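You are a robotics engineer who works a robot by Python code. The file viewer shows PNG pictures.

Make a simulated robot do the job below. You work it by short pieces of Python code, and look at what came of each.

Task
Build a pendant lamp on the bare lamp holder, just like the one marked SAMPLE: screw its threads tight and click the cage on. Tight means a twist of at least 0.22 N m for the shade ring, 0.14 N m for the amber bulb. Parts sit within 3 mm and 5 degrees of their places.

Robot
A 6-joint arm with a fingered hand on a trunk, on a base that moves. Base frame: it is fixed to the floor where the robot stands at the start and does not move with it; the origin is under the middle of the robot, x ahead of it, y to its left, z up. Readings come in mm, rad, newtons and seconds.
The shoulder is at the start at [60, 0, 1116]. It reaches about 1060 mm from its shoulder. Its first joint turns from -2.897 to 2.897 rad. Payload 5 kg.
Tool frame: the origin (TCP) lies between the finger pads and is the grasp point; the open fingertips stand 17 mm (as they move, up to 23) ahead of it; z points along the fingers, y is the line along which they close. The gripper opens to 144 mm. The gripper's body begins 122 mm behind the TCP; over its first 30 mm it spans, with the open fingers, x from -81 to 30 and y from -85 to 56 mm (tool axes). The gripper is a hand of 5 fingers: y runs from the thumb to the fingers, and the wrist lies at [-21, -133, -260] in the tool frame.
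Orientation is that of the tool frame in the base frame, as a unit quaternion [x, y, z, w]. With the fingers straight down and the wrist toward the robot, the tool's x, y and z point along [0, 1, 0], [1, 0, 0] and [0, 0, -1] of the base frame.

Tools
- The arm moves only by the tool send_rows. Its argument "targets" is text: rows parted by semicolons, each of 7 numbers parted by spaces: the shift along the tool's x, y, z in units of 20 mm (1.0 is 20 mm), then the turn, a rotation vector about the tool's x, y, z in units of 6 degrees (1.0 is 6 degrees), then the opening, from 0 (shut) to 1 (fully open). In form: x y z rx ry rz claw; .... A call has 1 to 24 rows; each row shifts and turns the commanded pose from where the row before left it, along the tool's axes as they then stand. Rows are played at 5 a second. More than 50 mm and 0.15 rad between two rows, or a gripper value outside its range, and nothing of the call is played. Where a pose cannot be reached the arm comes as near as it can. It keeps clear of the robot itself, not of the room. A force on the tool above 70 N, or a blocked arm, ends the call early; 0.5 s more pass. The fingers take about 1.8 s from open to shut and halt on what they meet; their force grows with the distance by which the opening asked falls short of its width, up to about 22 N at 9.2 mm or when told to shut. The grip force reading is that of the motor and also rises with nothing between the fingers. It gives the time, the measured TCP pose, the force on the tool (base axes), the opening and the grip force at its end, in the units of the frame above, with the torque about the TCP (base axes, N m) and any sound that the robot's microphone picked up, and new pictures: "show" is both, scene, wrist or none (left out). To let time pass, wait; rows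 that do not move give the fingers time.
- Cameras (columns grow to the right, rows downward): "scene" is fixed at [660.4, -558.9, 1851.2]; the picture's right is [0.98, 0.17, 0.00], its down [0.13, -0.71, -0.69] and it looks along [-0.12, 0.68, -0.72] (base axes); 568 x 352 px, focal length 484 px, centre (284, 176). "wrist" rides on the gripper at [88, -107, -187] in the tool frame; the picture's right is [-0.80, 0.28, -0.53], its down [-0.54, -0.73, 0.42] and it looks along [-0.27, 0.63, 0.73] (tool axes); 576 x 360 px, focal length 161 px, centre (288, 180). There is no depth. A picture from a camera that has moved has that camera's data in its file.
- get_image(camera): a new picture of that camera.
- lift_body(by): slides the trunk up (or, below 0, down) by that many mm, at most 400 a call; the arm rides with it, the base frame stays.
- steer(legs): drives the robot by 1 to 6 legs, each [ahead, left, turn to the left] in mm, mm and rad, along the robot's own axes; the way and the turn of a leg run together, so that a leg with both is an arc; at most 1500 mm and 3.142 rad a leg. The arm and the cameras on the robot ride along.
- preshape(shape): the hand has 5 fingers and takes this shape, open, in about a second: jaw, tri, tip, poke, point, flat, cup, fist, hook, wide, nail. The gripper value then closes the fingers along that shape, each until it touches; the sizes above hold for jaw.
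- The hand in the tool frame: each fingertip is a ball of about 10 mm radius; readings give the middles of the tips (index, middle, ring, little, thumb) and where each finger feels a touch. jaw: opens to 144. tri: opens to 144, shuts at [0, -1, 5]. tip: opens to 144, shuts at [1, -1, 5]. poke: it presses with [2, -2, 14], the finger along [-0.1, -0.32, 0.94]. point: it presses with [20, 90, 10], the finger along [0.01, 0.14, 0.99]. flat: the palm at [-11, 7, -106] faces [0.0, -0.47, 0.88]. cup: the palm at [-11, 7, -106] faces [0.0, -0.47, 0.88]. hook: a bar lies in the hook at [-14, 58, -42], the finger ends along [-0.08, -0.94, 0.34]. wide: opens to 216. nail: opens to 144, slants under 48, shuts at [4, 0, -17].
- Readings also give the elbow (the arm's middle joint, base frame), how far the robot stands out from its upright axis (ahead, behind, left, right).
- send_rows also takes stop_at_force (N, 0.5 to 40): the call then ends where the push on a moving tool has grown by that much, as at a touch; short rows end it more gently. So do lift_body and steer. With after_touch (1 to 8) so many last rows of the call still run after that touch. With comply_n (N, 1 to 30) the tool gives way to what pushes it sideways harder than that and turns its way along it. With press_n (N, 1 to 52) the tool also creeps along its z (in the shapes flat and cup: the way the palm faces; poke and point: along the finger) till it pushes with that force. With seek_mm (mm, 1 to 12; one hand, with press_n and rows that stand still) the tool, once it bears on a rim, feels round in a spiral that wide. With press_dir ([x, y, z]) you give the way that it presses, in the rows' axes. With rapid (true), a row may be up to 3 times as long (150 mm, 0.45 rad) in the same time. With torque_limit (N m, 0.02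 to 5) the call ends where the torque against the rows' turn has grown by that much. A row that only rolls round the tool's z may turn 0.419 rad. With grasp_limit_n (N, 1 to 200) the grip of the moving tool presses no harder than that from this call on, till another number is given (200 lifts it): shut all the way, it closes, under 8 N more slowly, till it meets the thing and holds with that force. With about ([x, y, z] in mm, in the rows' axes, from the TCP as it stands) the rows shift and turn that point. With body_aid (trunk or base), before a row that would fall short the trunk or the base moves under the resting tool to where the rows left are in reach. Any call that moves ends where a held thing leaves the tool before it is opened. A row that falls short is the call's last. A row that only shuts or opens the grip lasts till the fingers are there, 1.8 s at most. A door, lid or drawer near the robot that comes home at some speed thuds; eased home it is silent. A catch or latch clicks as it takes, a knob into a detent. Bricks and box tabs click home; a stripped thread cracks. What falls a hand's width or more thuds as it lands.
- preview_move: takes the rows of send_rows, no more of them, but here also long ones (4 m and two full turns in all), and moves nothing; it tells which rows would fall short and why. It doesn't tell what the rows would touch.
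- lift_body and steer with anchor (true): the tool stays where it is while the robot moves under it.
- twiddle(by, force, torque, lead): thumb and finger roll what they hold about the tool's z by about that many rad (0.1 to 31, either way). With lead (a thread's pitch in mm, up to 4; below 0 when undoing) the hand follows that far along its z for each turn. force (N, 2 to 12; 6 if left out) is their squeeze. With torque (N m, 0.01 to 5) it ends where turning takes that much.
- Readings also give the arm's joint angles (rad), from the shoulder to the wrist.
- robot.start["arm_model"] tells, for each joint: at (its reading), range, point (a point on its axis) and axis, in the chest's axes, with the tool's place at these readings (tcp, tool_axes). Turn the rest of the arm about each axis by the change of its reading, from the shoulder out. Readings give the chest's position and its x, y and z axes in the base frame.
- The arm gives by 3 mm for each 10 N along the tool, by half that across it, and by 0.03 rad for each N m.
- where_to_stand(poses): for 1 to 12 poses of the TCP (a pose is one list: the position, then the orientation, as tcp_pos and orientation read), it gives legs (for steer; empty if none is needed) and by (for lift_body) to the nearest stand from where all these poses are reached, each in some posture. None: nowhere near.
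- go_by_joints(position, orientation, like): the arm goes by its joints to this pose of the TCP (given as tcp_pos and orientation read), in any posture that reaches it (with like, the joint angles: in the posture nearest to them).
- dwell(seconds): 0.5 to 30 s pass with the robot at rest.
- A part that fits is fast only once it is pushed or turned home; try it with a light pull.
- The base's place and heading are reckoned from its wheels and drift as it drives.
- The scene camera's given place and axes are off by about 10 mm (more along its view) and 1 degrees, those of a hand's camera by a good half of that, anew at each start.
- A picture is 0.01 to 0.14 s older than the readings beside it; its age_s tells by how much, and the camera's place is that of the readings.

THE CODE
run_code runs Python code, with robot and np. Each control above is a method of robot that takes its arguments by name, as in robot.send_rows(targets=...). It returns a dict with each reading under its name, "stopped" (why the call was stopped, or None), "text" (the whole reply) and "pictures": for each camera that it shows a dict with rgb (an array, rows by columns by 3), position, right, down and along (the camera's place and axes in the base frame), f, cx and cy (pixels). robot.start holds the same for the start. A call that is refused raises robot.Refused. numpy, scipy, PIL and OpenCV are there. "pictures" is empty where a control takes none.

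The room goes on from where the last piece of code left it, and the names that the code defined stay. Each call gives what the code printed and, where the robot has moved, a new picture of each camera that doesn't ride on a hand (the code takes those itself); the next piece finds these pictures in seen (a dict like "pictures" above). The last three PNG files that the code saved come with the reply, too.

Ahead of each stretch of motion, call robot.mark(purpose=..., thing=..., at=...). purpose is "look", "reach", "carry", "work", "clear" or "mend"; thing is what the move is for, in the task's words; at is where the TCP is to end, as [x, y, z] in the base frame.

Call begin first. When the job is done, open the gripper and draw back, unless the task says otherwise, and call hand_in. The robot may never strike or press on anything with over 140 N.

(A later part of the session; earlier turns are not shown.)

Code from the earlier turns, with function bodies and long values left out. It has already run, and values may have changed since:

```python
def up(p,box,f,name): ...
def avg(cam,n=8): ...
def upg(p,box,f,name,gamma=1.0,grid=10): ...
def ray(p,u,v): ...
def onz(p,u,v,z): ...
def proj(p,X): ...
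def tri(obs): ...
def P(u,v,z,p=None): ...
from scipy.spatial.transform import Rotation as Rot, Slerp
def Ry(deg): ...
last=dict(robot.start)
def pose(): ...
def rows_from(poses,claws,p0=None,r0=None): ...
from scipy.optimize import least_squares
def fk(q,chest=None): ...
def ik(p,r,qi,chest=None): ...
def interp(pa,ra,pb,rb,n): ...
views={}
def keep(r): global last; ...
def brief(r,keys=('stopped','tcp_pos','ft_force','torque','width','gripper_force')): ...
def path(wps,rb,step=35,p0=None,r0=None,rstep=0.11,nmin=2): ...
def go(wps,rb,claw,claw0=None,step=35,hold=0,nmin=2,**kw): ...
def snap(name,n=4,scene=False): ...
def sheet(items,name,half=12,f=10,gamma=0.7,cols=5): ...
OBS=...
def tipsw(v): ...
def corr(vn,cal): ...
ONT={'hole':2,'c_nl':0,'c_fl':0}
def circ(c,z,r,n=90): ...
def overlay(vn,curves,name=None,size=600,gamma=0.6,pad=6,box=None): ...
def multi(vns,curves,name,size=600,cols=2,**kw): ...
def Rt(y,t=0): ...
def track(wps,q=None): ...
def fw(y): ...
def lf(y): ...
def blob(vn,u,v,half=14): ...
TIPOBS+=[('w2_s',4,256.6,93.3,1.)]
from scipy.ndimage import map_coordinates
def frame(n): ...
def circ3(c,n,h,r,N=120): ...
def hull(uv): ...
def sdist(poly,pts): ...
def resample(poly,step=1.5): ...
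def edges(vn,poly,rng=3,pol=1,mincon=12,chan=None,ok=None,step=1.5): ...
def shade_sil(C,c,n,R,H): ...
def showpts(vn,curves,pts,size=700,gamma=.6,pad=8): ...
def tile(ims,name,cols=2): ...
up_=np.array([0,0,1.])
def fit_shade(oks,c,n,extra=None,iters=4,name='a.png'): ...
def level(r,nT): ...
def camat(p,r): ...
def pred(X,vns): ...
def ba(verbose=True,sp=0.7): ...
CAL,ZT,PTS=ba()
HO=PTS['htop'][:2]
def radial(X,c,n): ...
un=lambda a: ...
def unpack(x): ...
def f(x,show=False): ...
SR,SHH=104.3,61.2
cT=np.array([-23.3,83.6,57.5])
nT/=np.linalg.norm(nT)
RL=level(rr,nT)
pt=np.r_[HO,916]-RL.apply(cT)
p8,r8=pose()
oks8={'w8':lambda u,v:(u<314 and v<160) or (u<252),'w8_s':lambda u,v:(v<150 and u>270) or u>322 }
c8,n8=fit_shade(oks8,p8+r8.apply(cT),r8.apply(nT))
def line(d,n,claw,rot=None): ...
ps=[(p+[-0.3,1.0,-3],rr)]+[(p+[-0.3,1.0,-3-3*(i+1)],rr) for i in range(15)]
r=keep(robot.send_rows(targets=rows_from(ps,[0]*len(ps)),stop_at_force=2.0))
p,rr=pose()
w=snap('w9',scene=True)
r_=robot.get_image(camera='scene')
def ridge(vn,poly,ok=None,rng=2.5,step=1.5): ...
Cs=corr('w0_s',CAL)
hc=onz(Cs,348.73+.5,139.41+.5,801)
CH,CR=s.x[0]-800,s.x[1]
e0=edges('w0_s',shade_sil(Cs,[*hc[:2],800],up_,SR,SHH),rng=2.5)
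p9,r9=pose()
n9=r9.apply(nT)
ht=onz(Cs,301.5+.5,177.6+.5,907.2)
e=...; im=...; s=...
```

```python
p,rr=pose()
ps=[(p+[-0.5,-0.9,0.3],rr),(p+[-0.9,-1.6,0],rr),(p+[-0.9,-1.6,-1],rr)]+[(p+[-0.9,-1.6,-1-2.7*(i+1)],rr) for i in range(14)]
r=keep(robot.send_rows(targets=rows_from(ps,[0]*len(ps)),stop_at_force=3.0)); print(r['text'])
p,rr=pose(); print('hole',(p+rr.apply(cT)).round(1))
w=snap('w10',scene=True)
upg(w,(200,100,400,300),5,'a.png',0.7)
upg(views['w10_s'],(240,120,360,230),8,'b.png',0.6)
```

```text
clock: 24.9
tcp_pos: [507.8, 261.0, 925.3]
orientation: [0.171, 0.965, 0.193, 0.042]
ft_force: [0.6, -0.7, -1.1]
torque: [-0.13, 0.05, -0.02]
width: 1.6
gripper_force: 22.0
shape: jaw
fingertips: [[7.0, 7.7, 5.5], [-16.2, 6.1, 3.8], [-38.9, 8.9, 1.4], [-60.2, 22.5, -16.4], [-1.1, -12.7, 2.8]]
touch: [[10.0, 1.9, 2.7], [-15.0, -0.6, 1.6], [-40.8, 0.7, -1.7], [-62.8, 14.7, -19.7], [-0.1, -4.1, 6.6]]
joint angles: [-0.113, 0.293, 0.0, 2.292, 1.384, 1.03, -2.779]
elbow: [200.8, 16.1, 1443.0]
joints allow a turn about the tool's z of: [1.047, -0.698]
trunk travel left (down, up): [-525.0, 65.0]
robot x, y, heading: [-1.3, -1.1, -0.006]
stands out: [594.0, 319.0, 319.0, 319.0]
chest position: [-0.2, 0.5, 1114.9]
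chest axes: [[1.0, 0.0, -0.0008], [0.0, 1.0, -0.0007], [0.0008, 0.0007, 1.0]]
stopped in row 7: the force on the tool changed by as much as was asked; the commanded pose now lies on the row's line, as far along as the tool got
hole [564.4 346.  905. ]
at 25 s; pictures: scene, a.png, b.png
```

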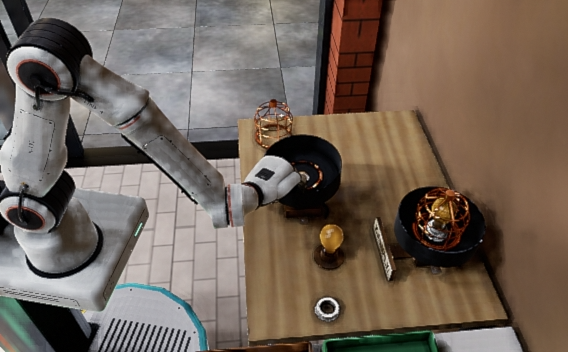

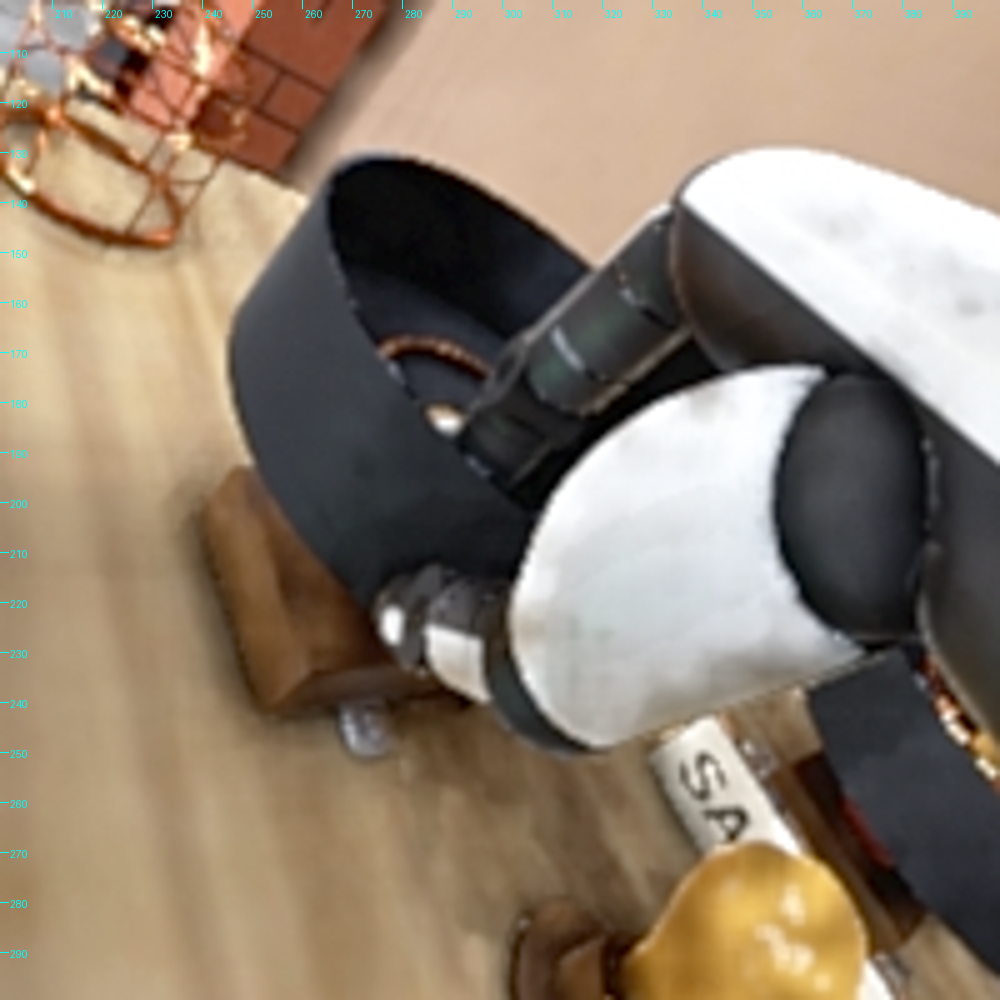

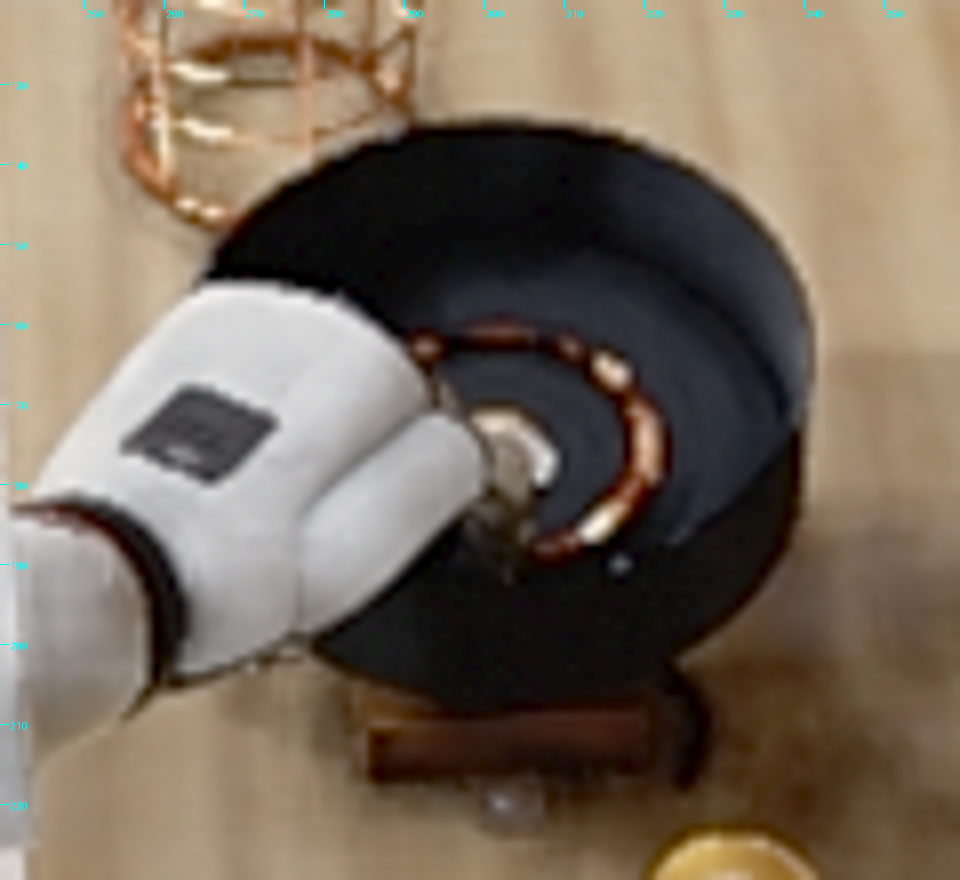

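```python
views['w10_s']=dict(avg('scene',10),tcp=pose(),tips=last['fingertips'])
p10,r10=pose()
oks10={'w10':lambda u,v:(u<314 and v<160) or (u<252),'w10_s':lambda u,v:(v<150 and u>270) or u>325 or (279<u<283 and v>198)}
c10,n10=fit_shade(oks10,p10+r10.apply(cT),r10.apply(nT),name='b.png'); print(radial(tipsw(views['w10']),c10,n10))
oks9={'w9':oks10['w10'],'w9_s':oks10['w10_s']}
c9,n9=fit_shade(oks9,p9+r9.apply(cT),r9.apply(nT),name='b.png'); print(radial(tipsw(views['w9']),c9,n9))
ims=[upg(views[v],(288,165,316,190),20,None,0.8,grid=5) for v in ('w0_s','w8_s','w9_s','w10_s')]
tile(ims,'a.png')
ims=[upg(views[v],(275,172,303,197),20,None,0.8,grid=5) for v in ('w7','w8','w9','w10')]
tile(ims,'b.png')
```

```text
c [563.2 351.3 906.8] n [-0.036 -0.067  0.997] tilt 4.4 rms 0.31 sd [0.23 0.66 0.53 0.54 0.49]
in tool [-20.4  88.5  57.5] [-0.005  0.316 -0.949]
(array([ 97.07593051,  95.25291603,  95.05298411,  94.66040726, 114.95173664]), array([23.66829136, 24.88555729, 28.15644297, 49.44616938, 19.81459599]))
c [563.1 351.8 905.7] n [-0.003 -0.035  0.999] tilt 2.0 rms 0.43 sd [0.25 0.75 0.6  0.57 0.52]
in tool [-19.9  86.2  62.1] [-0.021  0.351 -0.936]
(array([ 97.35239121,  95.58768738,  95.48686796,  95.61375532, 114.67562256]), array([24.86333009, 26.37738564, 30.07927986, 51.95765861, 20.50061152]))
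at 25 s; pictures: a.png, b.png
```

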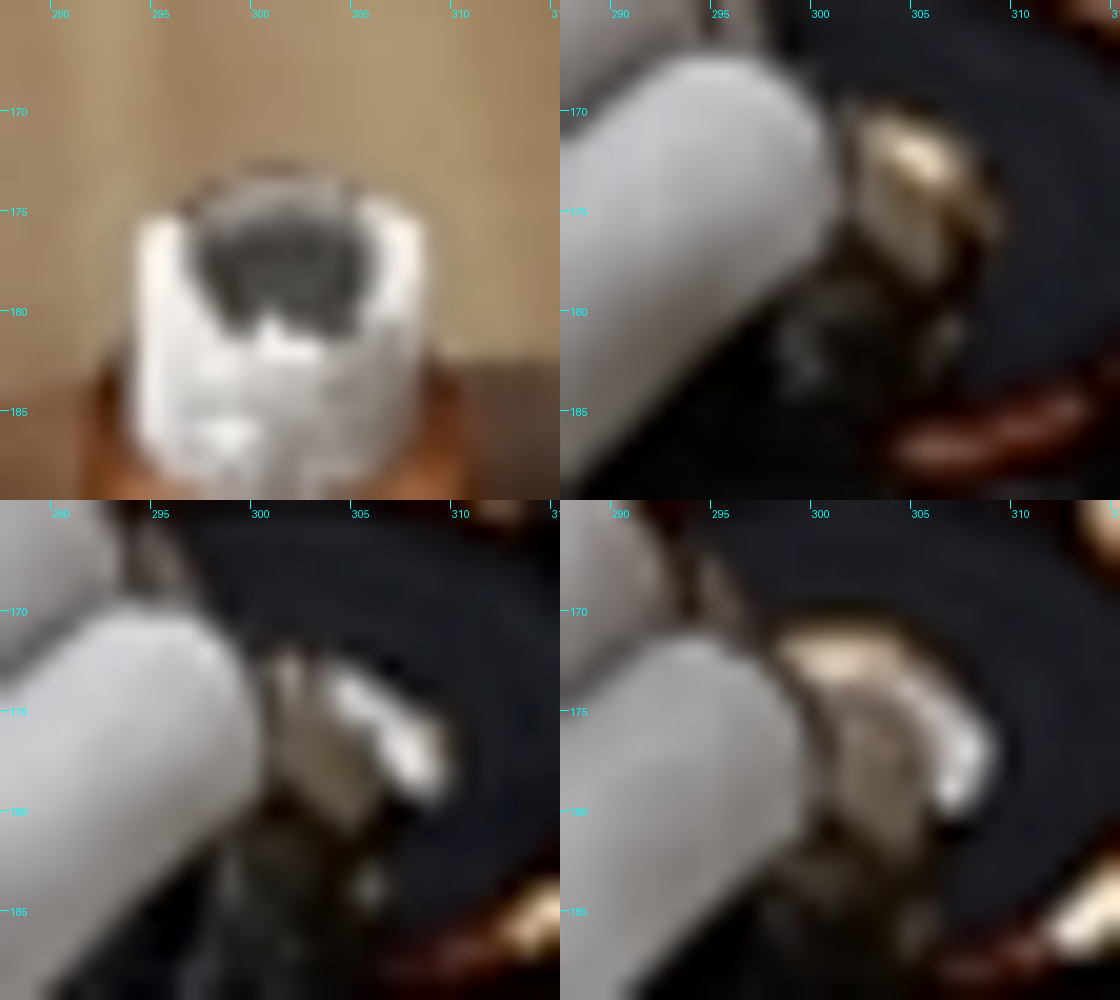

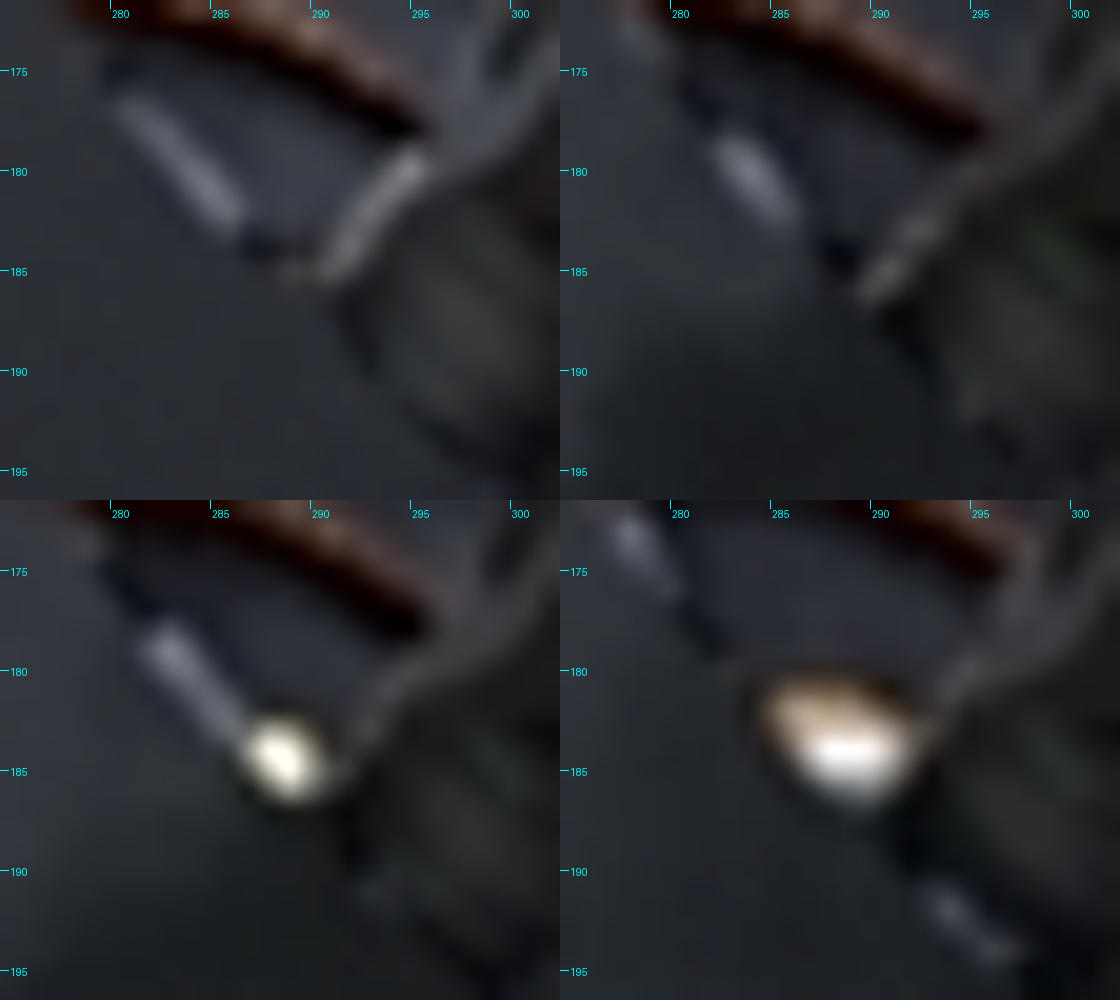

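```python
p,rr=pose()
d=np.array([1.0,-3.0,0])
ps=[(p+d*0.4+[0,0,2.5],rr),(p+d+[0,0,3],rr),(p+d+[0,0,1.5],rr)]+[(p+d+[0,0,1.5-2.6*(i+1)],rr) for i in range(14)]
r=keep(robot.send_rows(targets=rows_from(ps,[0]*len(ps)),stop_at_force=3.5)); print(r['text'])
p,rr=pose(); print('hole',(p+rr.apply(cT)).round(1))
w=snap('w11',scene=True)
upg(w,(200,100,400,300),5,'a.png',0.7)
upg(views['w11_s'],(240,120,360,230),8,'b.png',0.6)
```

```text
clock: 28.6
tcp_pos: [510.9, 256.5, 892.0]
orientation: [0.17, 0.965, 0.194, 0.042]
ft_force: [0.3, -0.6, 1.2]
torque: [-0.06, 0.03, -0.03]
width: 0.7
gripper_force: 21.8
shape: jaw
fingertips: [[8.5, 7.4, 4.7], [-16.2, 6.1, 3.8], [-40.4, 8.0, 1.1], [-60.6, 19.9, -18.1], [0.8, -12.3, 3.5]]
touch: [[11.8, 2.2, 3.5], [-15.1, -2.2, 1.2], [-41.9, 1.6, -0.9], [-63.6, 13.3, -18.9], [0.1, -3.2, 5.7]]
joint angles: [-0.103, 0.387, 0.0, 2.281, 1.438, 1.051, -2.896]
elbow: [229.2, 17.2, 1427.3]
joints allow a turn about the tool's z of: [1.047, -0.349]
trunk travel left (down, up): [-525.0, 65.0]
robot x, y, heading: [-1.3, -1.1, -0.006]
stands out: [596.0, 319.0, 319.0, 319.0]
chest position: [0.0, 0.5, 1115.0]
chest axes: [[1.0, 0.0, -0.0009], [0.0, 1.0, -0.0007], [0.0009, 0.0007, 1.0]]
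hole [567.3 341.7 871.9]
at 29 s; pictures: scene, a.png, b.png
```

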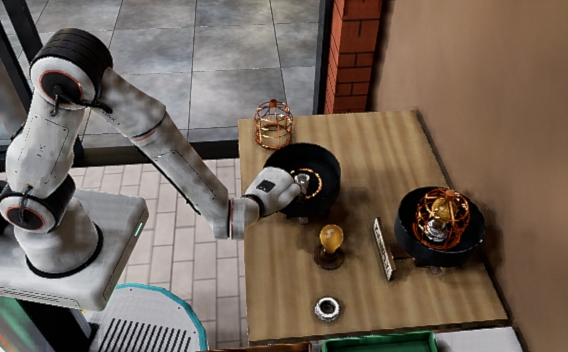

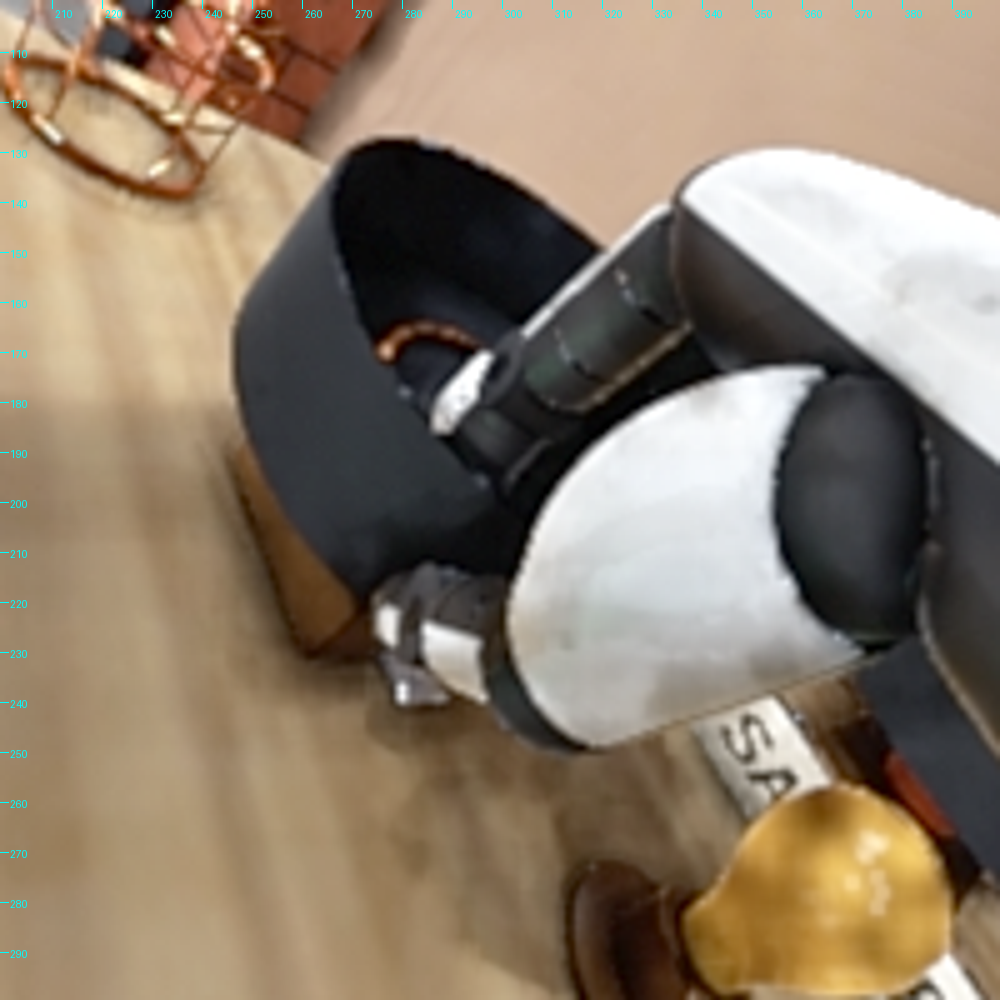

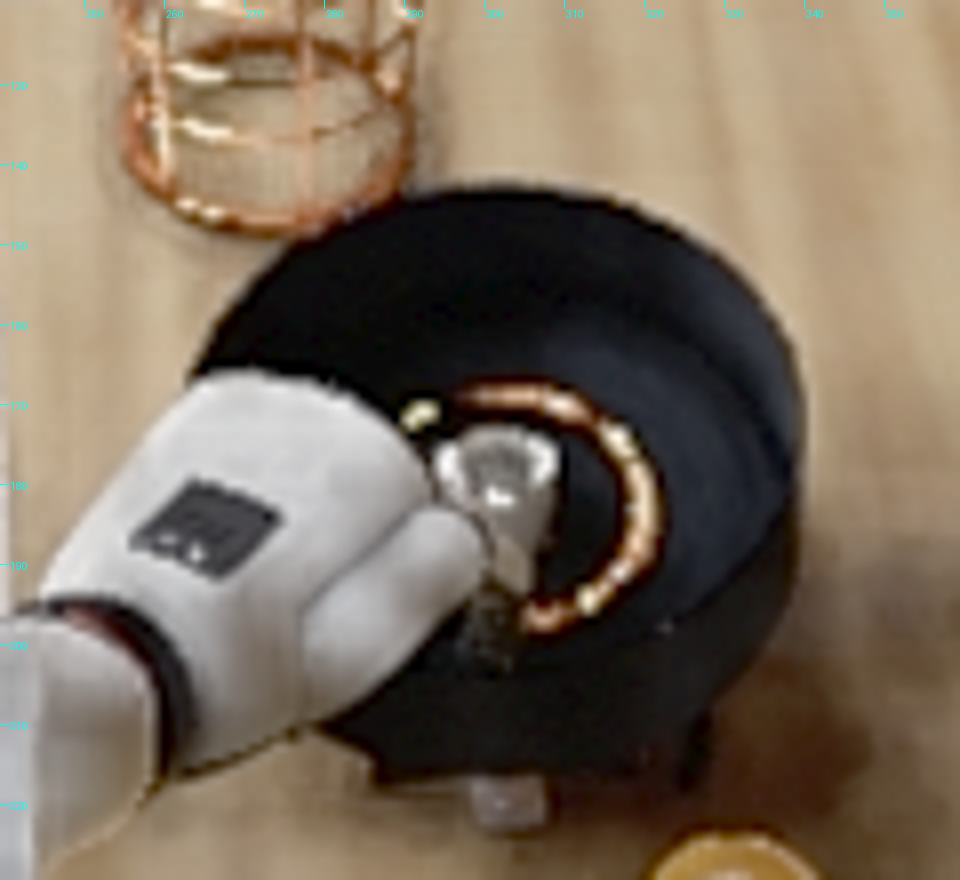

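```python
p,rr=pose()
oks11={'w11':lambda u,v:(u<318 and v<155) or (u<250),'w11_s':lambda u,v:(v<160 and u>283) or u>331 or (u<268 and v<164) or (280<u<284 and v>205)}
c11,n11=fit_shade(oks11,[*HO,878],[-.04,-.1,1],name='a.png'); print(radial(tipsw(views['w11']),c11,n11))
multi(['w11','w8','w10'],[circ([660,172],890,29,40),circ([660,172],800,40,40)],'b.png',size=500,gamma=.8,pad=25,cols=3)
```

```text
c [563.7 349.1 877.9] n [-0.044 -0.127  0.991] tilt 7.7 rms 0.46 sd [0.28 0.81 0.69 0.7  0.72]
in tool [-17.4  91.2  54.1] [-0.018  0.261 -0.965]
(array([ 97.44530604,  95.31346042,  96.8100079 ,  97.35236589, 114.65657152]), array([25.31328922, 26.28770259, 29.82645253, 51.83009157, 21.46241944]))
at 29 s; pictures: a.png, b.png
```

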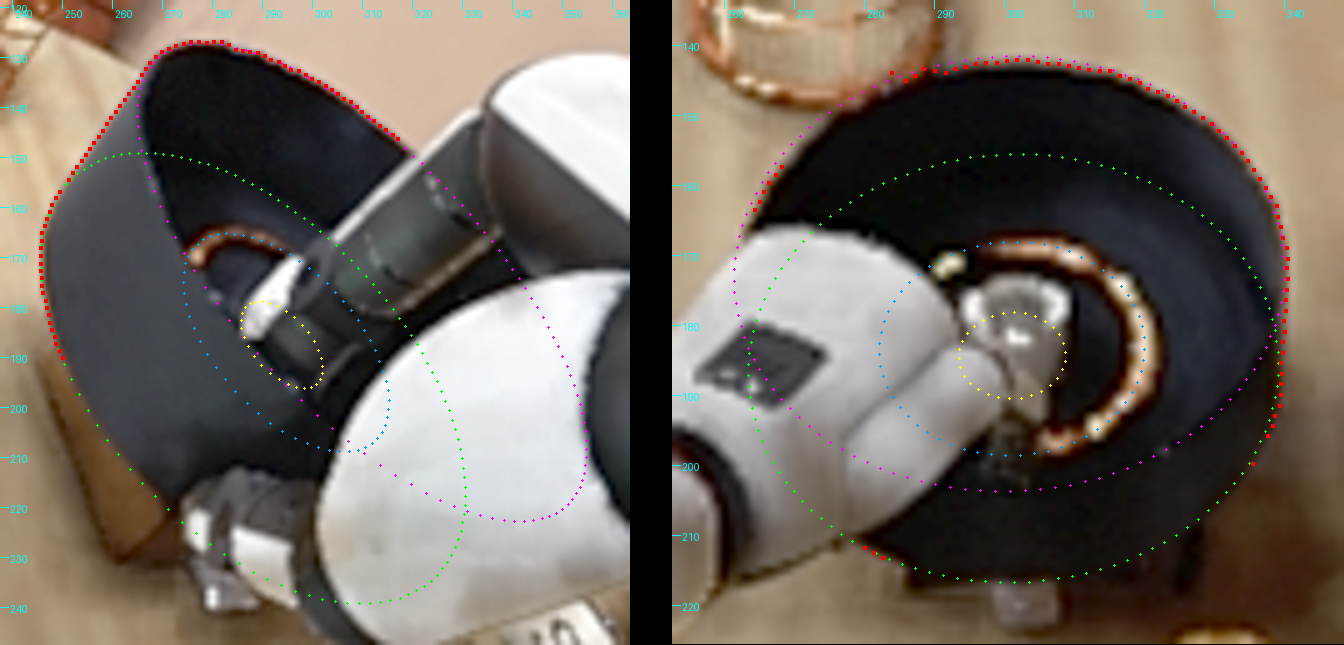

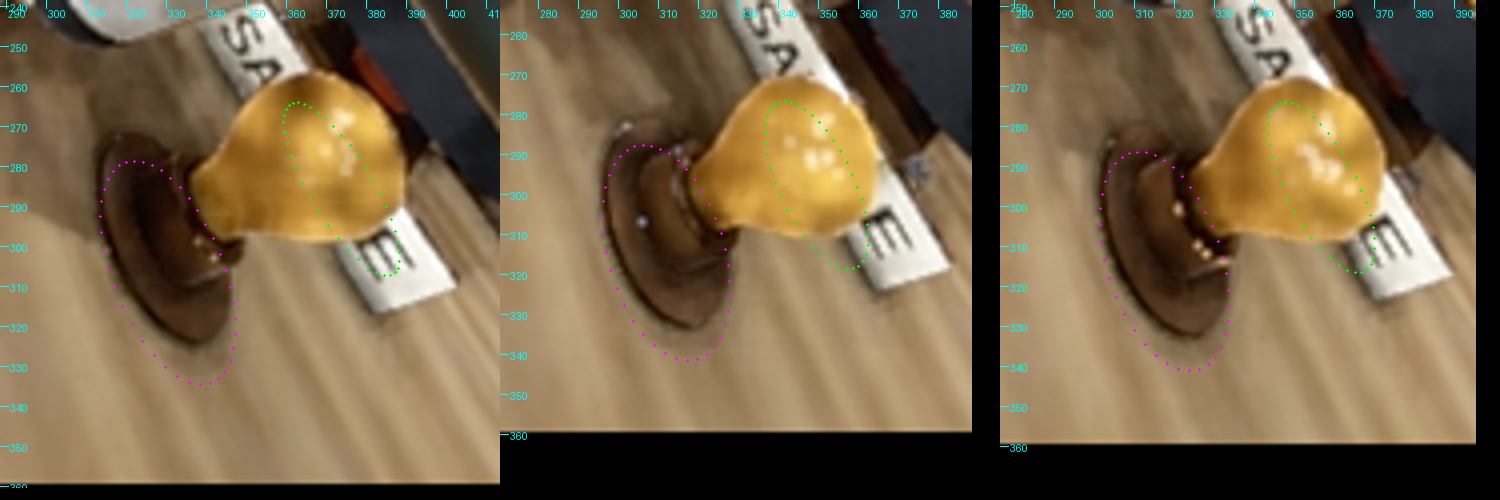

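```python
p,rr=pose()
piv=np.r_[HO-26*fw(70),875.]
ax=np.cross(n11,up_); ax/=np.linalg.norm(ax)
ps=[];cl=[]
for a in (2,4.5,6.5):
    T=Rot.from_rotvec(ax*np.radians(a)); ps.append((piv+T.apply(p-piv),T*rr)); cl.append(0)
robot.mark(purpose='carry',thing='shade',at=list(ps[-1][0].round(1)))
ps+=[ps[-1]]*2; cl+=[0.12,0.3]
r=keep(robot.send_rows(targets=rows_from(ps,cl))); print(r['text'])
w=snap('w12',scene=True)
Cs=corr('w0_s',CAL)
RG_=onz(Cs,327.5,306.8,822)[:2]; print(RG_)
ims=[overlay('w0_s',[circ(RG_,822,27,50),circ(RG_,822,20,50),circ(RG_,800,29,50)],size=700,gamma=1.0,pad=5),overlay('w12_s',[circ(HO,875,103),circ(HO,935,103),circ(HO,885,49.7)],size=700)]
tile(ims,'a.png')
upg(w,(0,0,576,360),2,'b.png',0.8,grid=50)
```

```text
clock: 31.1
tcp_pos: [510.2, 260.0, 898.5]
orientation: [0.168, 0.976, 0.133, 0.032]
ft_force: [0.7, 0.7, 0.0]
mean force: [-0.19, 0.14, 0.12]
torque: [-0.01, 0.01, -0.02]
width: 44.9
gripper_force: 0.0
shape: jaw
fingertips: [[8.6, 31.8, 5.4], [-15.1, 31.6, 4.9], [-38.9, 33.3, -0.1], [-59.5, 35.2, -18.2], [0.2, -32.4, 4.8]]
joint angles: [-0.164, 0.325, 0.0, 2.25, 1.351, 0.887, -2.655]
elbow: [206.9, 21.8, 1439.7]
joints allow a turn about the tool's z of: [0.873, -0.873]
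trunk travel left (down, up): [-525.0, 65.0]
robot x, y, heading: [-1.3, -1.1, -0.006]
stands out: [599.0, 319.0, 326.0, 319.0]
chest position: [-0.1, 0.6, 1115.0]
chest axes: [[1.0, 0.0, -0.0009], [0.0, 1.0, -0.0008], [0.0009, 0.0008, 1.0]]
[676.51780474  24.84598265]
at 31 s; pictures: scene, a.png, b.png
```

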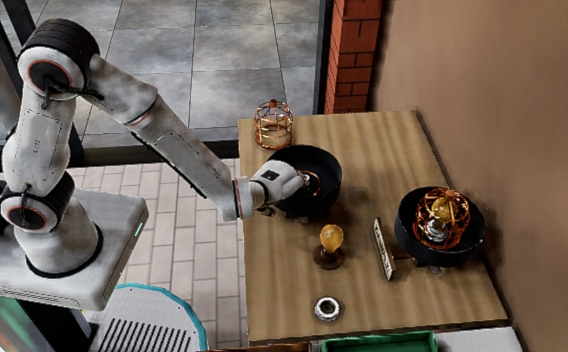

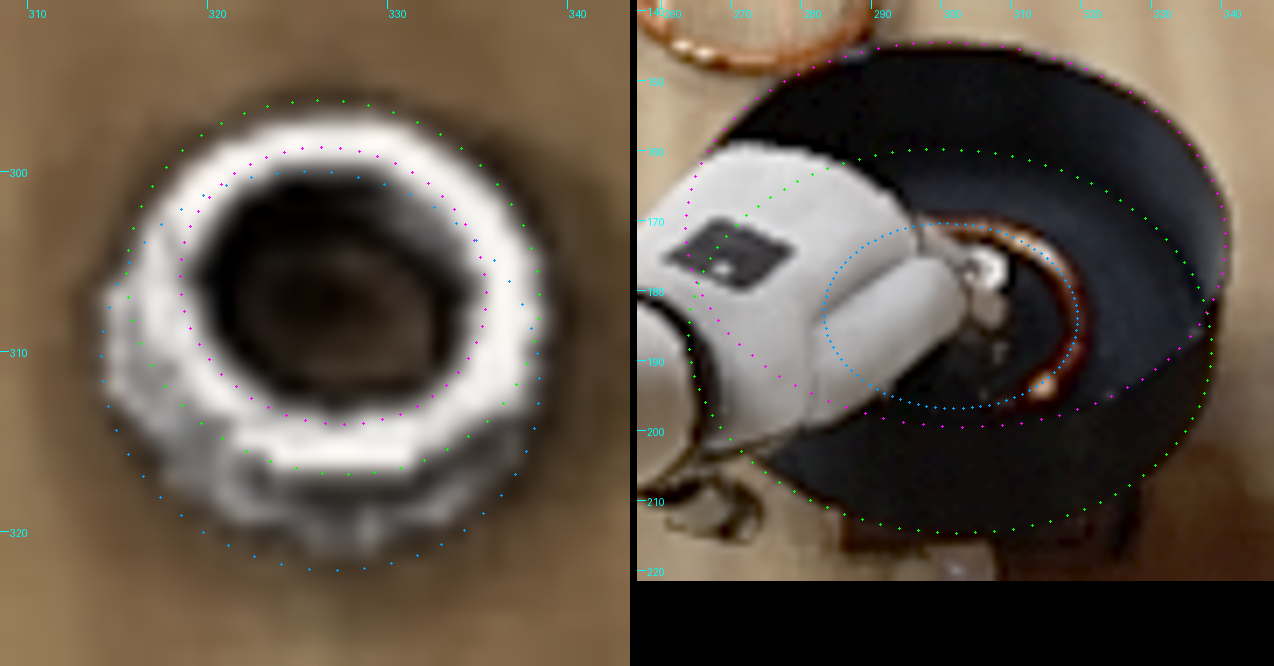

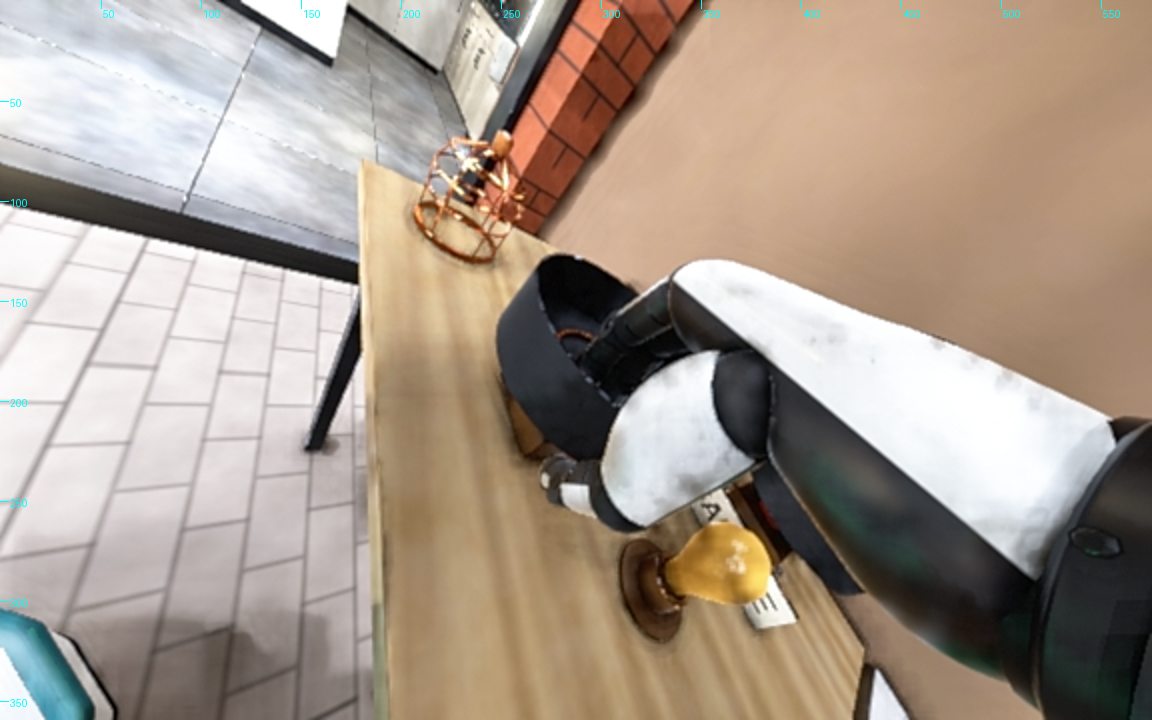

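```python
p,rr=pose()
robot.mark(purpose='clear',thing='shade',at=list((p+[0,0,70]).round(1)))
RG_=np.array([677.,27.])
R60=Rt(60,0)
ps1=[(p+[0,0,z],rr) for z in (6,20,42,65)]
r=keep(robot.send_rows(targets=rows_from(ps1,[0.3]*4))); brief(r)
robot.mark(purpose='reach',thing='shade ring',at=[677,27,815])
p,rr=pose()
r=go([(535,215,990),(635,72,975),(*RG_,885)],R60,1.0,claw0=0.3,step=32)
r=keep(robot.preshape(shape='tip')); print(r['text'])
w=snap('w13',scene=True)
upg(w,(140,100,400,340),4,'a.png',0.8,grid=20)
upg(views['w13_s'],(240,120,400,340),5,'b.png',0.7)
```

```text
{'stopped': None, 'tcp_pos': [511.6, 258.0, 963.8], 'ft_force': [-0.7, -0.1, 0.0], 'torque': [-0.01, -0.01, -0.01], 'width': 45.3, 'gripper_force': 0.0} rpy [ -1.17 -15.71  70.63]
{'stopped': None, 'tcp_pos': [676.0, 27.9, 883.0], 'ft_force': [-0.4, -0.7, 0.3], 'torque': [0.07, 0.0, 0.0], 'width': 138.2, 'gripper_force': 0.0} rpy [ 0.06 -0.22 60.09]
clock: 37.2
tcp_pos: [676.0, 27.7, 883.5]
orientation: [0.26, 0.966, 0.002, 0.001]
ft_force: [0.7, -1.2, 0.9]
torque: [-0.01, 0.01, -0.04]
width: 139.8
gripper_force: 0.0
shape: tip
fingertips: [[0.9, 75.0, 6.2], [-12.8, -5.7, -64.8], [-36.0, -9.6, -72.1], [-52.2, -12.4, -81.4], [0.7, -83.1, 2.7]]
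joint angles: [0.175, 0.618, 0.0, 1.66, 0.623, 0.969, -2.084]
elbow: [292.7, -41.9, 1380.3]
trunk travel left (down, up): [-525.0, 65.0]
robot x, y, heading: [-1.3, -1.1, -0.006]
stands out: [769.0, 319.0, 319.0, 319.0]
chest position: [2.4, 0.7, 1116.4]
chest axes: [[1.0, 0.0, -0.0014], [0.0, 1.0, -0.0002], [0.0014, 0.0002, 1.0]]
at 37 s; pictures: scene, a.png, b.png
```

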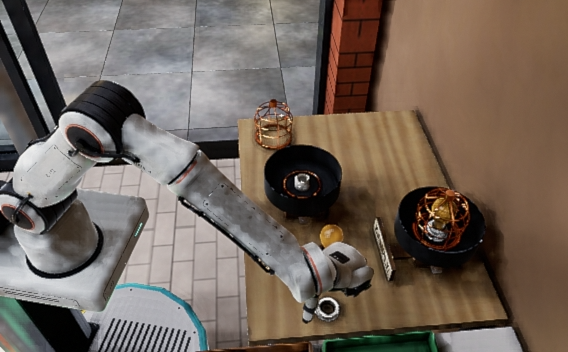

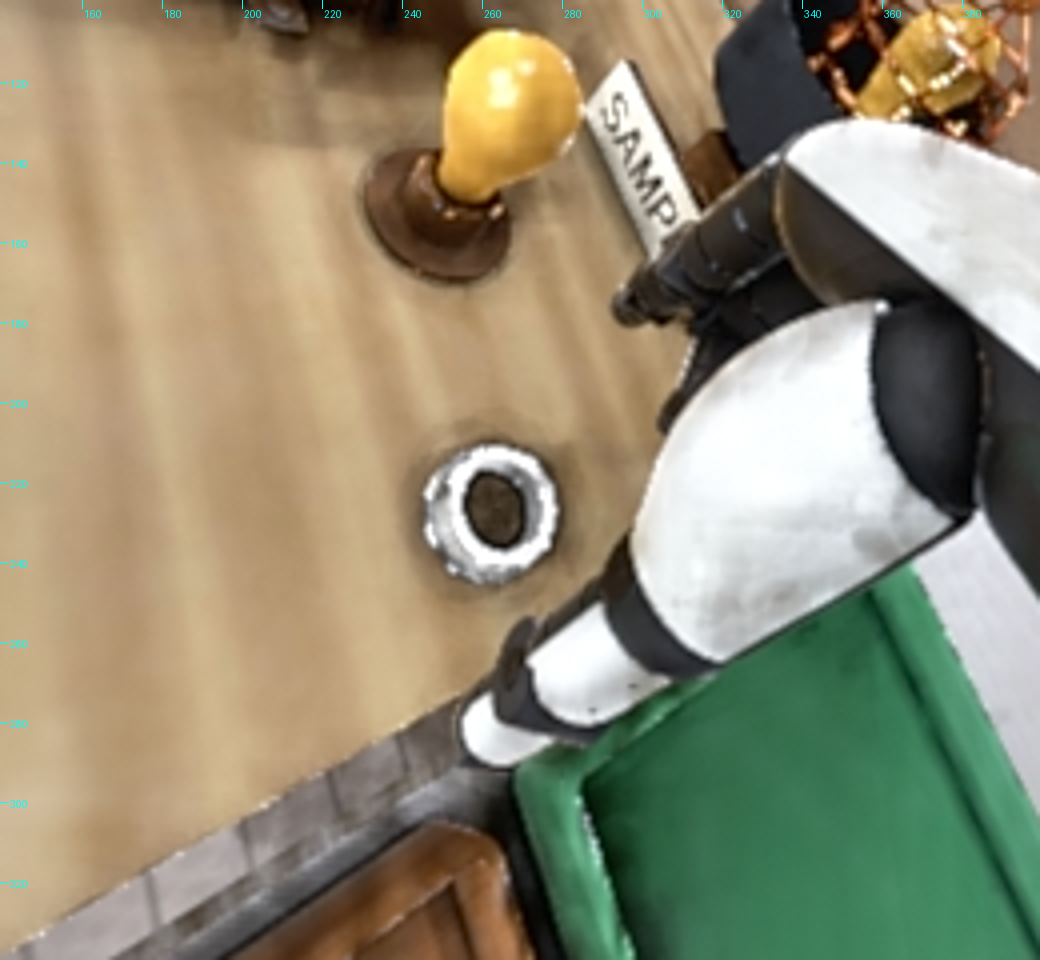

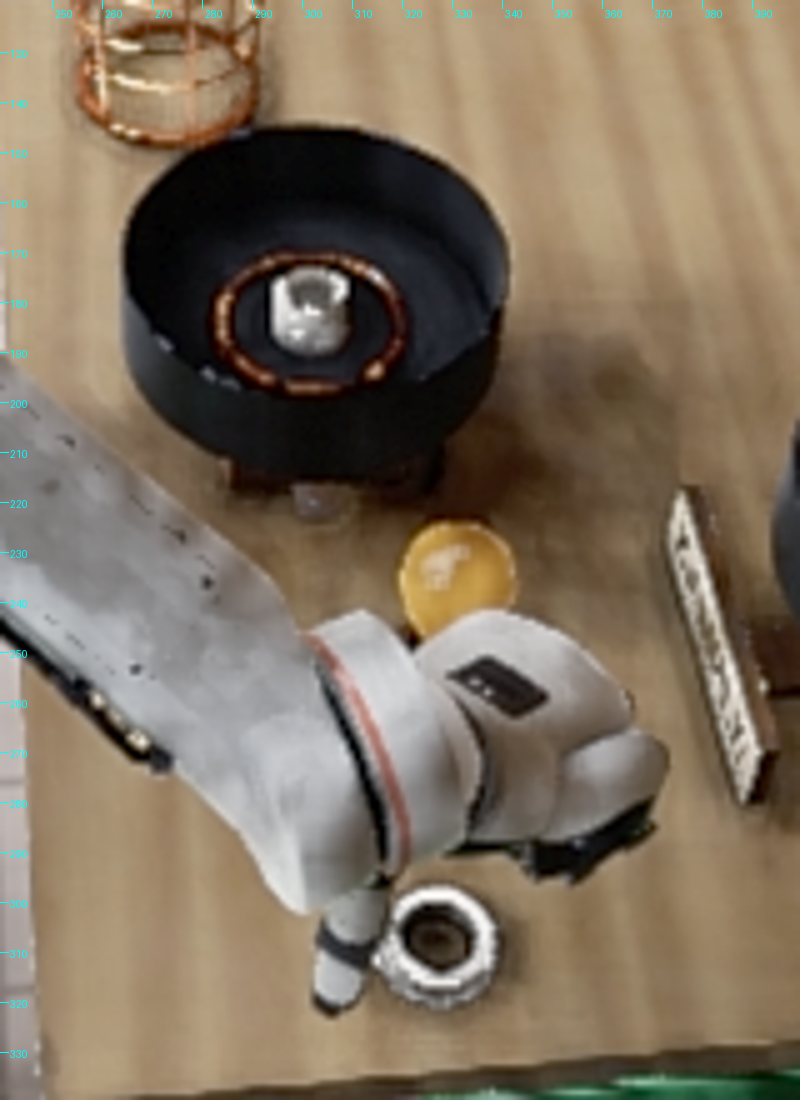

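```python
cur=[circ(RG_,818,27,50),circ(RG_,818,19.5,50),circ(RG_,800,28,50),circ(RG_,800,19.5,50)]
tile([overlay('w13',cur,size=700,gamma=1.1,pad=5),overlay('w13_s',cur,size=700,gamma=1.1,pad=5)],'a.png')
t=proj(corr('w13_s',CAL),tipsw(views['w13_s']))-.5; t2=proj(corr('w13',CAL),tipsw(views['w13']))-.5
it=[('w13_s',*t[4],'thumb'),('w13',*t2[0],'index'),('w13',*t2[4],'thumb')]+[(vn,u,v,'sg') for vn,u,v in pred(PTS['sg_tl'],['w13','w8','w11'])]+[(vn,u,v,'sgtr') for vn,u,v in pred(PTS['sg_tr'],['w8','w11','w12'])]+[(vn,u,v,'cnl') for vn,u,v in pred(PTS['c_nl'],['w12'])]+[(vn,u,v,'knob') for vn,u,v in pred(PTS['knob'],['w12','w8'])]
print([(a,round(b,1),round(c,1),d) for a,b,c,d in it])
sheet(it,'b.png',half=14,f=11,cols=4,gamma=.9)
upg(views['w13'],(0,0,576,360),2,'c.png',0.8,grid=50)
```

```text
[('w13_s', np.float64(305.9), np.float64(317.7), 'thumb'), ('w13', np.float64(297.4), np.float64(178.1), 'index'), ('w13', np.float64(263.5), np.float64(281.0), 'thumb'), ('w13', np.float64(296.3), np.float64(115.0), 'sg'), ('w8', np.float64(339.1), np.float64(243.9), 'sg'), ('w11', np.float64(352.0), np.float64(235.0), 'sg'), ('w8', np.float64(382.4), np.float64(317.3), 'sgtr'), ('w11', np.float64(402.4), np.float64(310.1), 'sgtr'), ('w12', np.float64(398.1), np.float64(309.1), 'sgtr'), ('w12', np.float64(181.6), np.float64(80.0), 'cnl'), ('w12', np.float64(253.5), np.float64(68.6), 'knob'), ('w8', np.float64(239.1), np.float64(95.1), 'knob')]
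at 37 s; pictures: a.png, b.png, c.png
```

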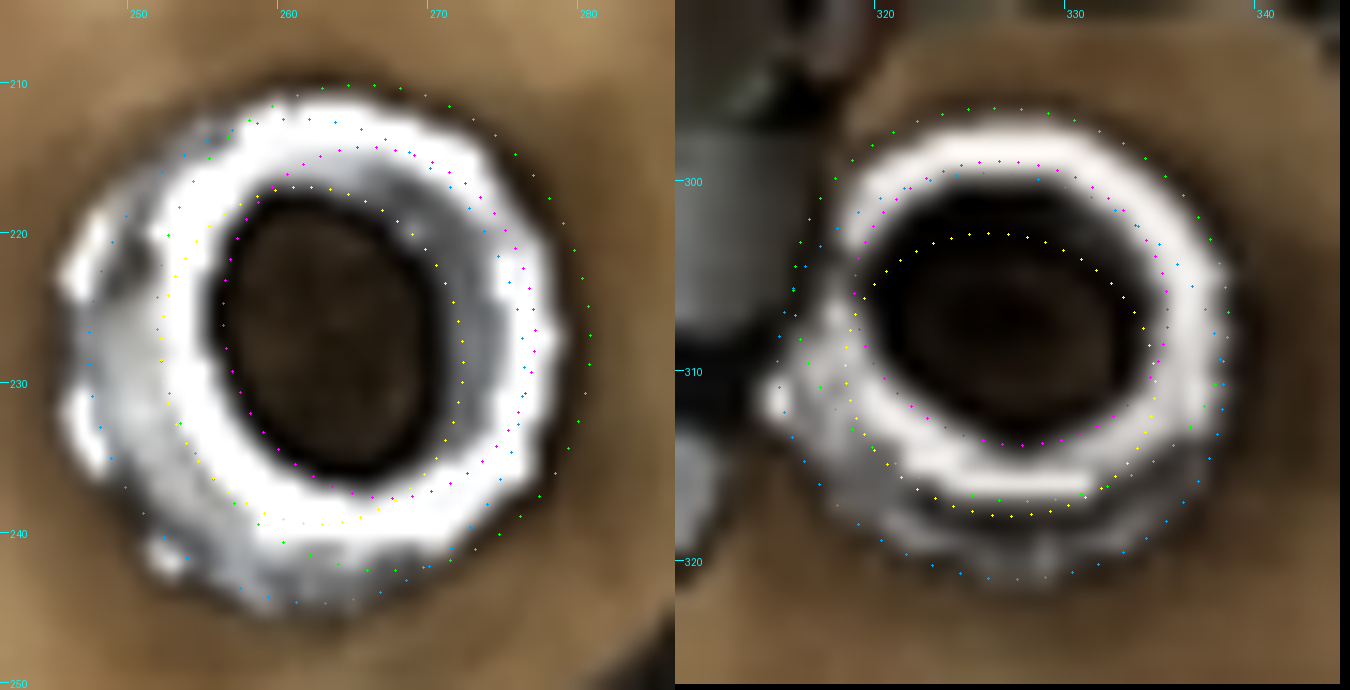

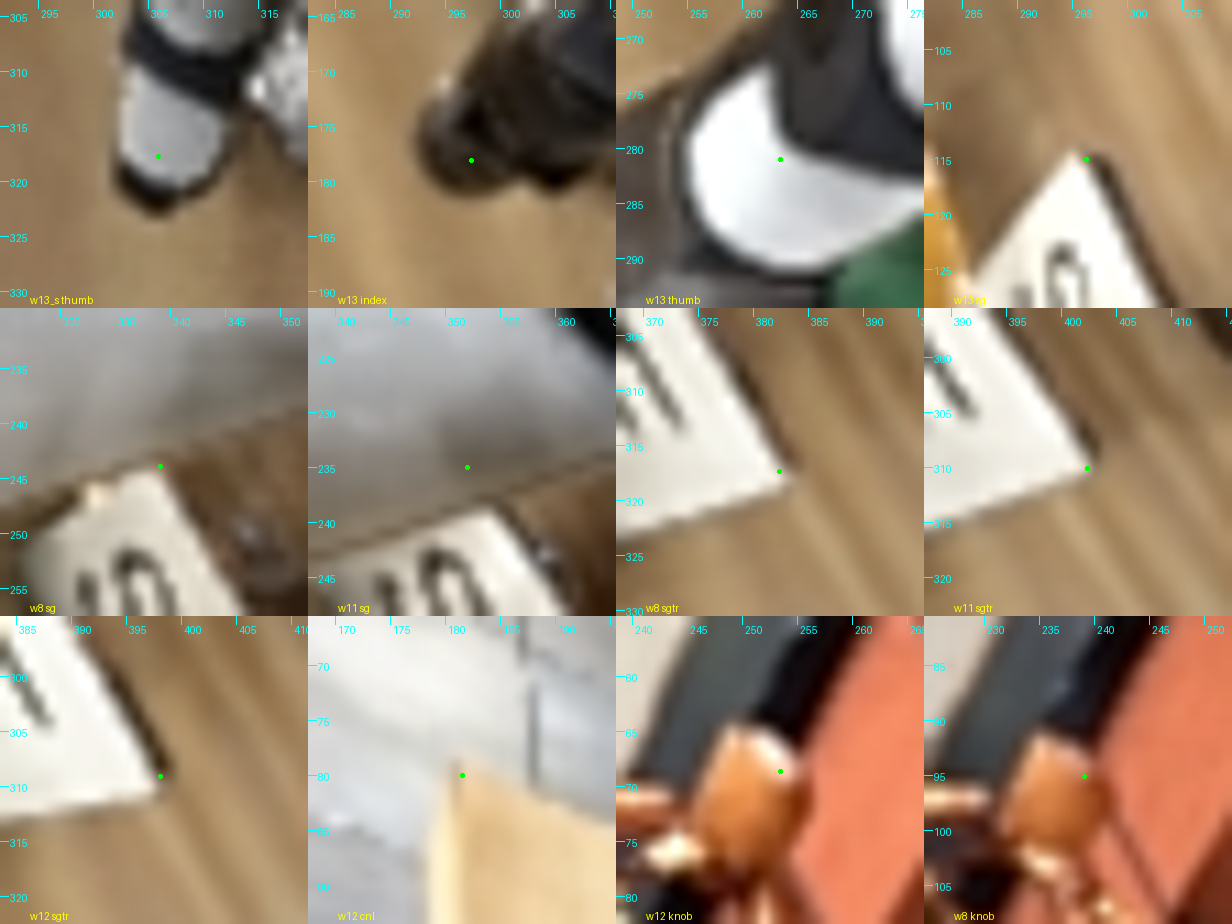

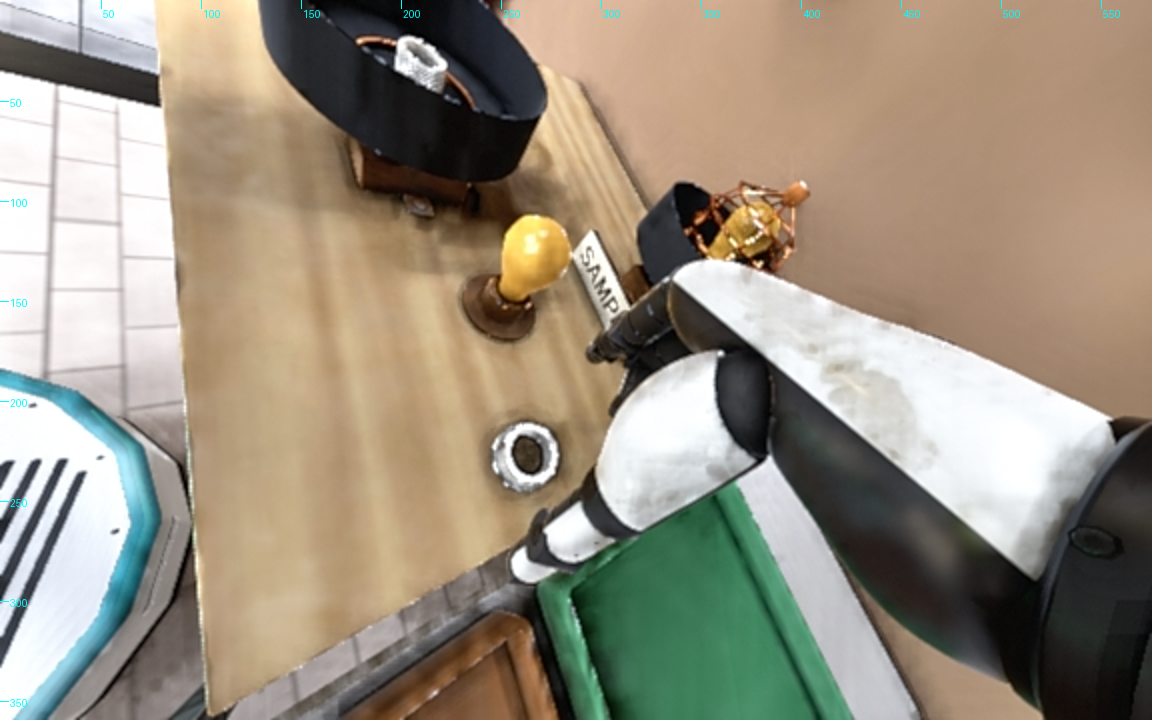

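```python
OBS['ring']={'w13':(265.2,226.1),'w0_s':(327,306.7)}
OBS['sg_tl'].update({'w13':(295.2,114.2),'w8':(338.8,243.5)})
OBS['sg_tr'].update({'w8':(383.6,318.7),'w11':(403.2,310.4),'w12':(398.5,310.7)})
OBS['c_nl']['w12']=(181,78.3); OBS['c_nl'].pop('w0')
OBS['knob'].update({'w12':(252.3,66.7),'w8':(237.3,92.7)})
OBS['c_nr']={'w13':(104.5,358),'w0_s':(249,341)}; ONT['c_nr']=0
OBS['c_fl']['w13']=(290,40.5)
OBS['htop']['w13']=(211.5,25)
TIPOBS+=[('w13_s',4,306.2,318.2,1.),('w13',0,297.1,176.6,1.)]
sheet([(vn,*OBS[k][vn],k) for k,vn in [('c_nr','w13'),('c_nr','w0_s'),('c_fl','w13'),('htop','w13'),('sg_tr','w0_s'),('sg_tl','w0_s'),('sg_tl','w1'),('ring','w13')]],'a.png',half=16,f=10,cols=4,gamma=1)
```

```text
at 37 s; pictures: a.png
```

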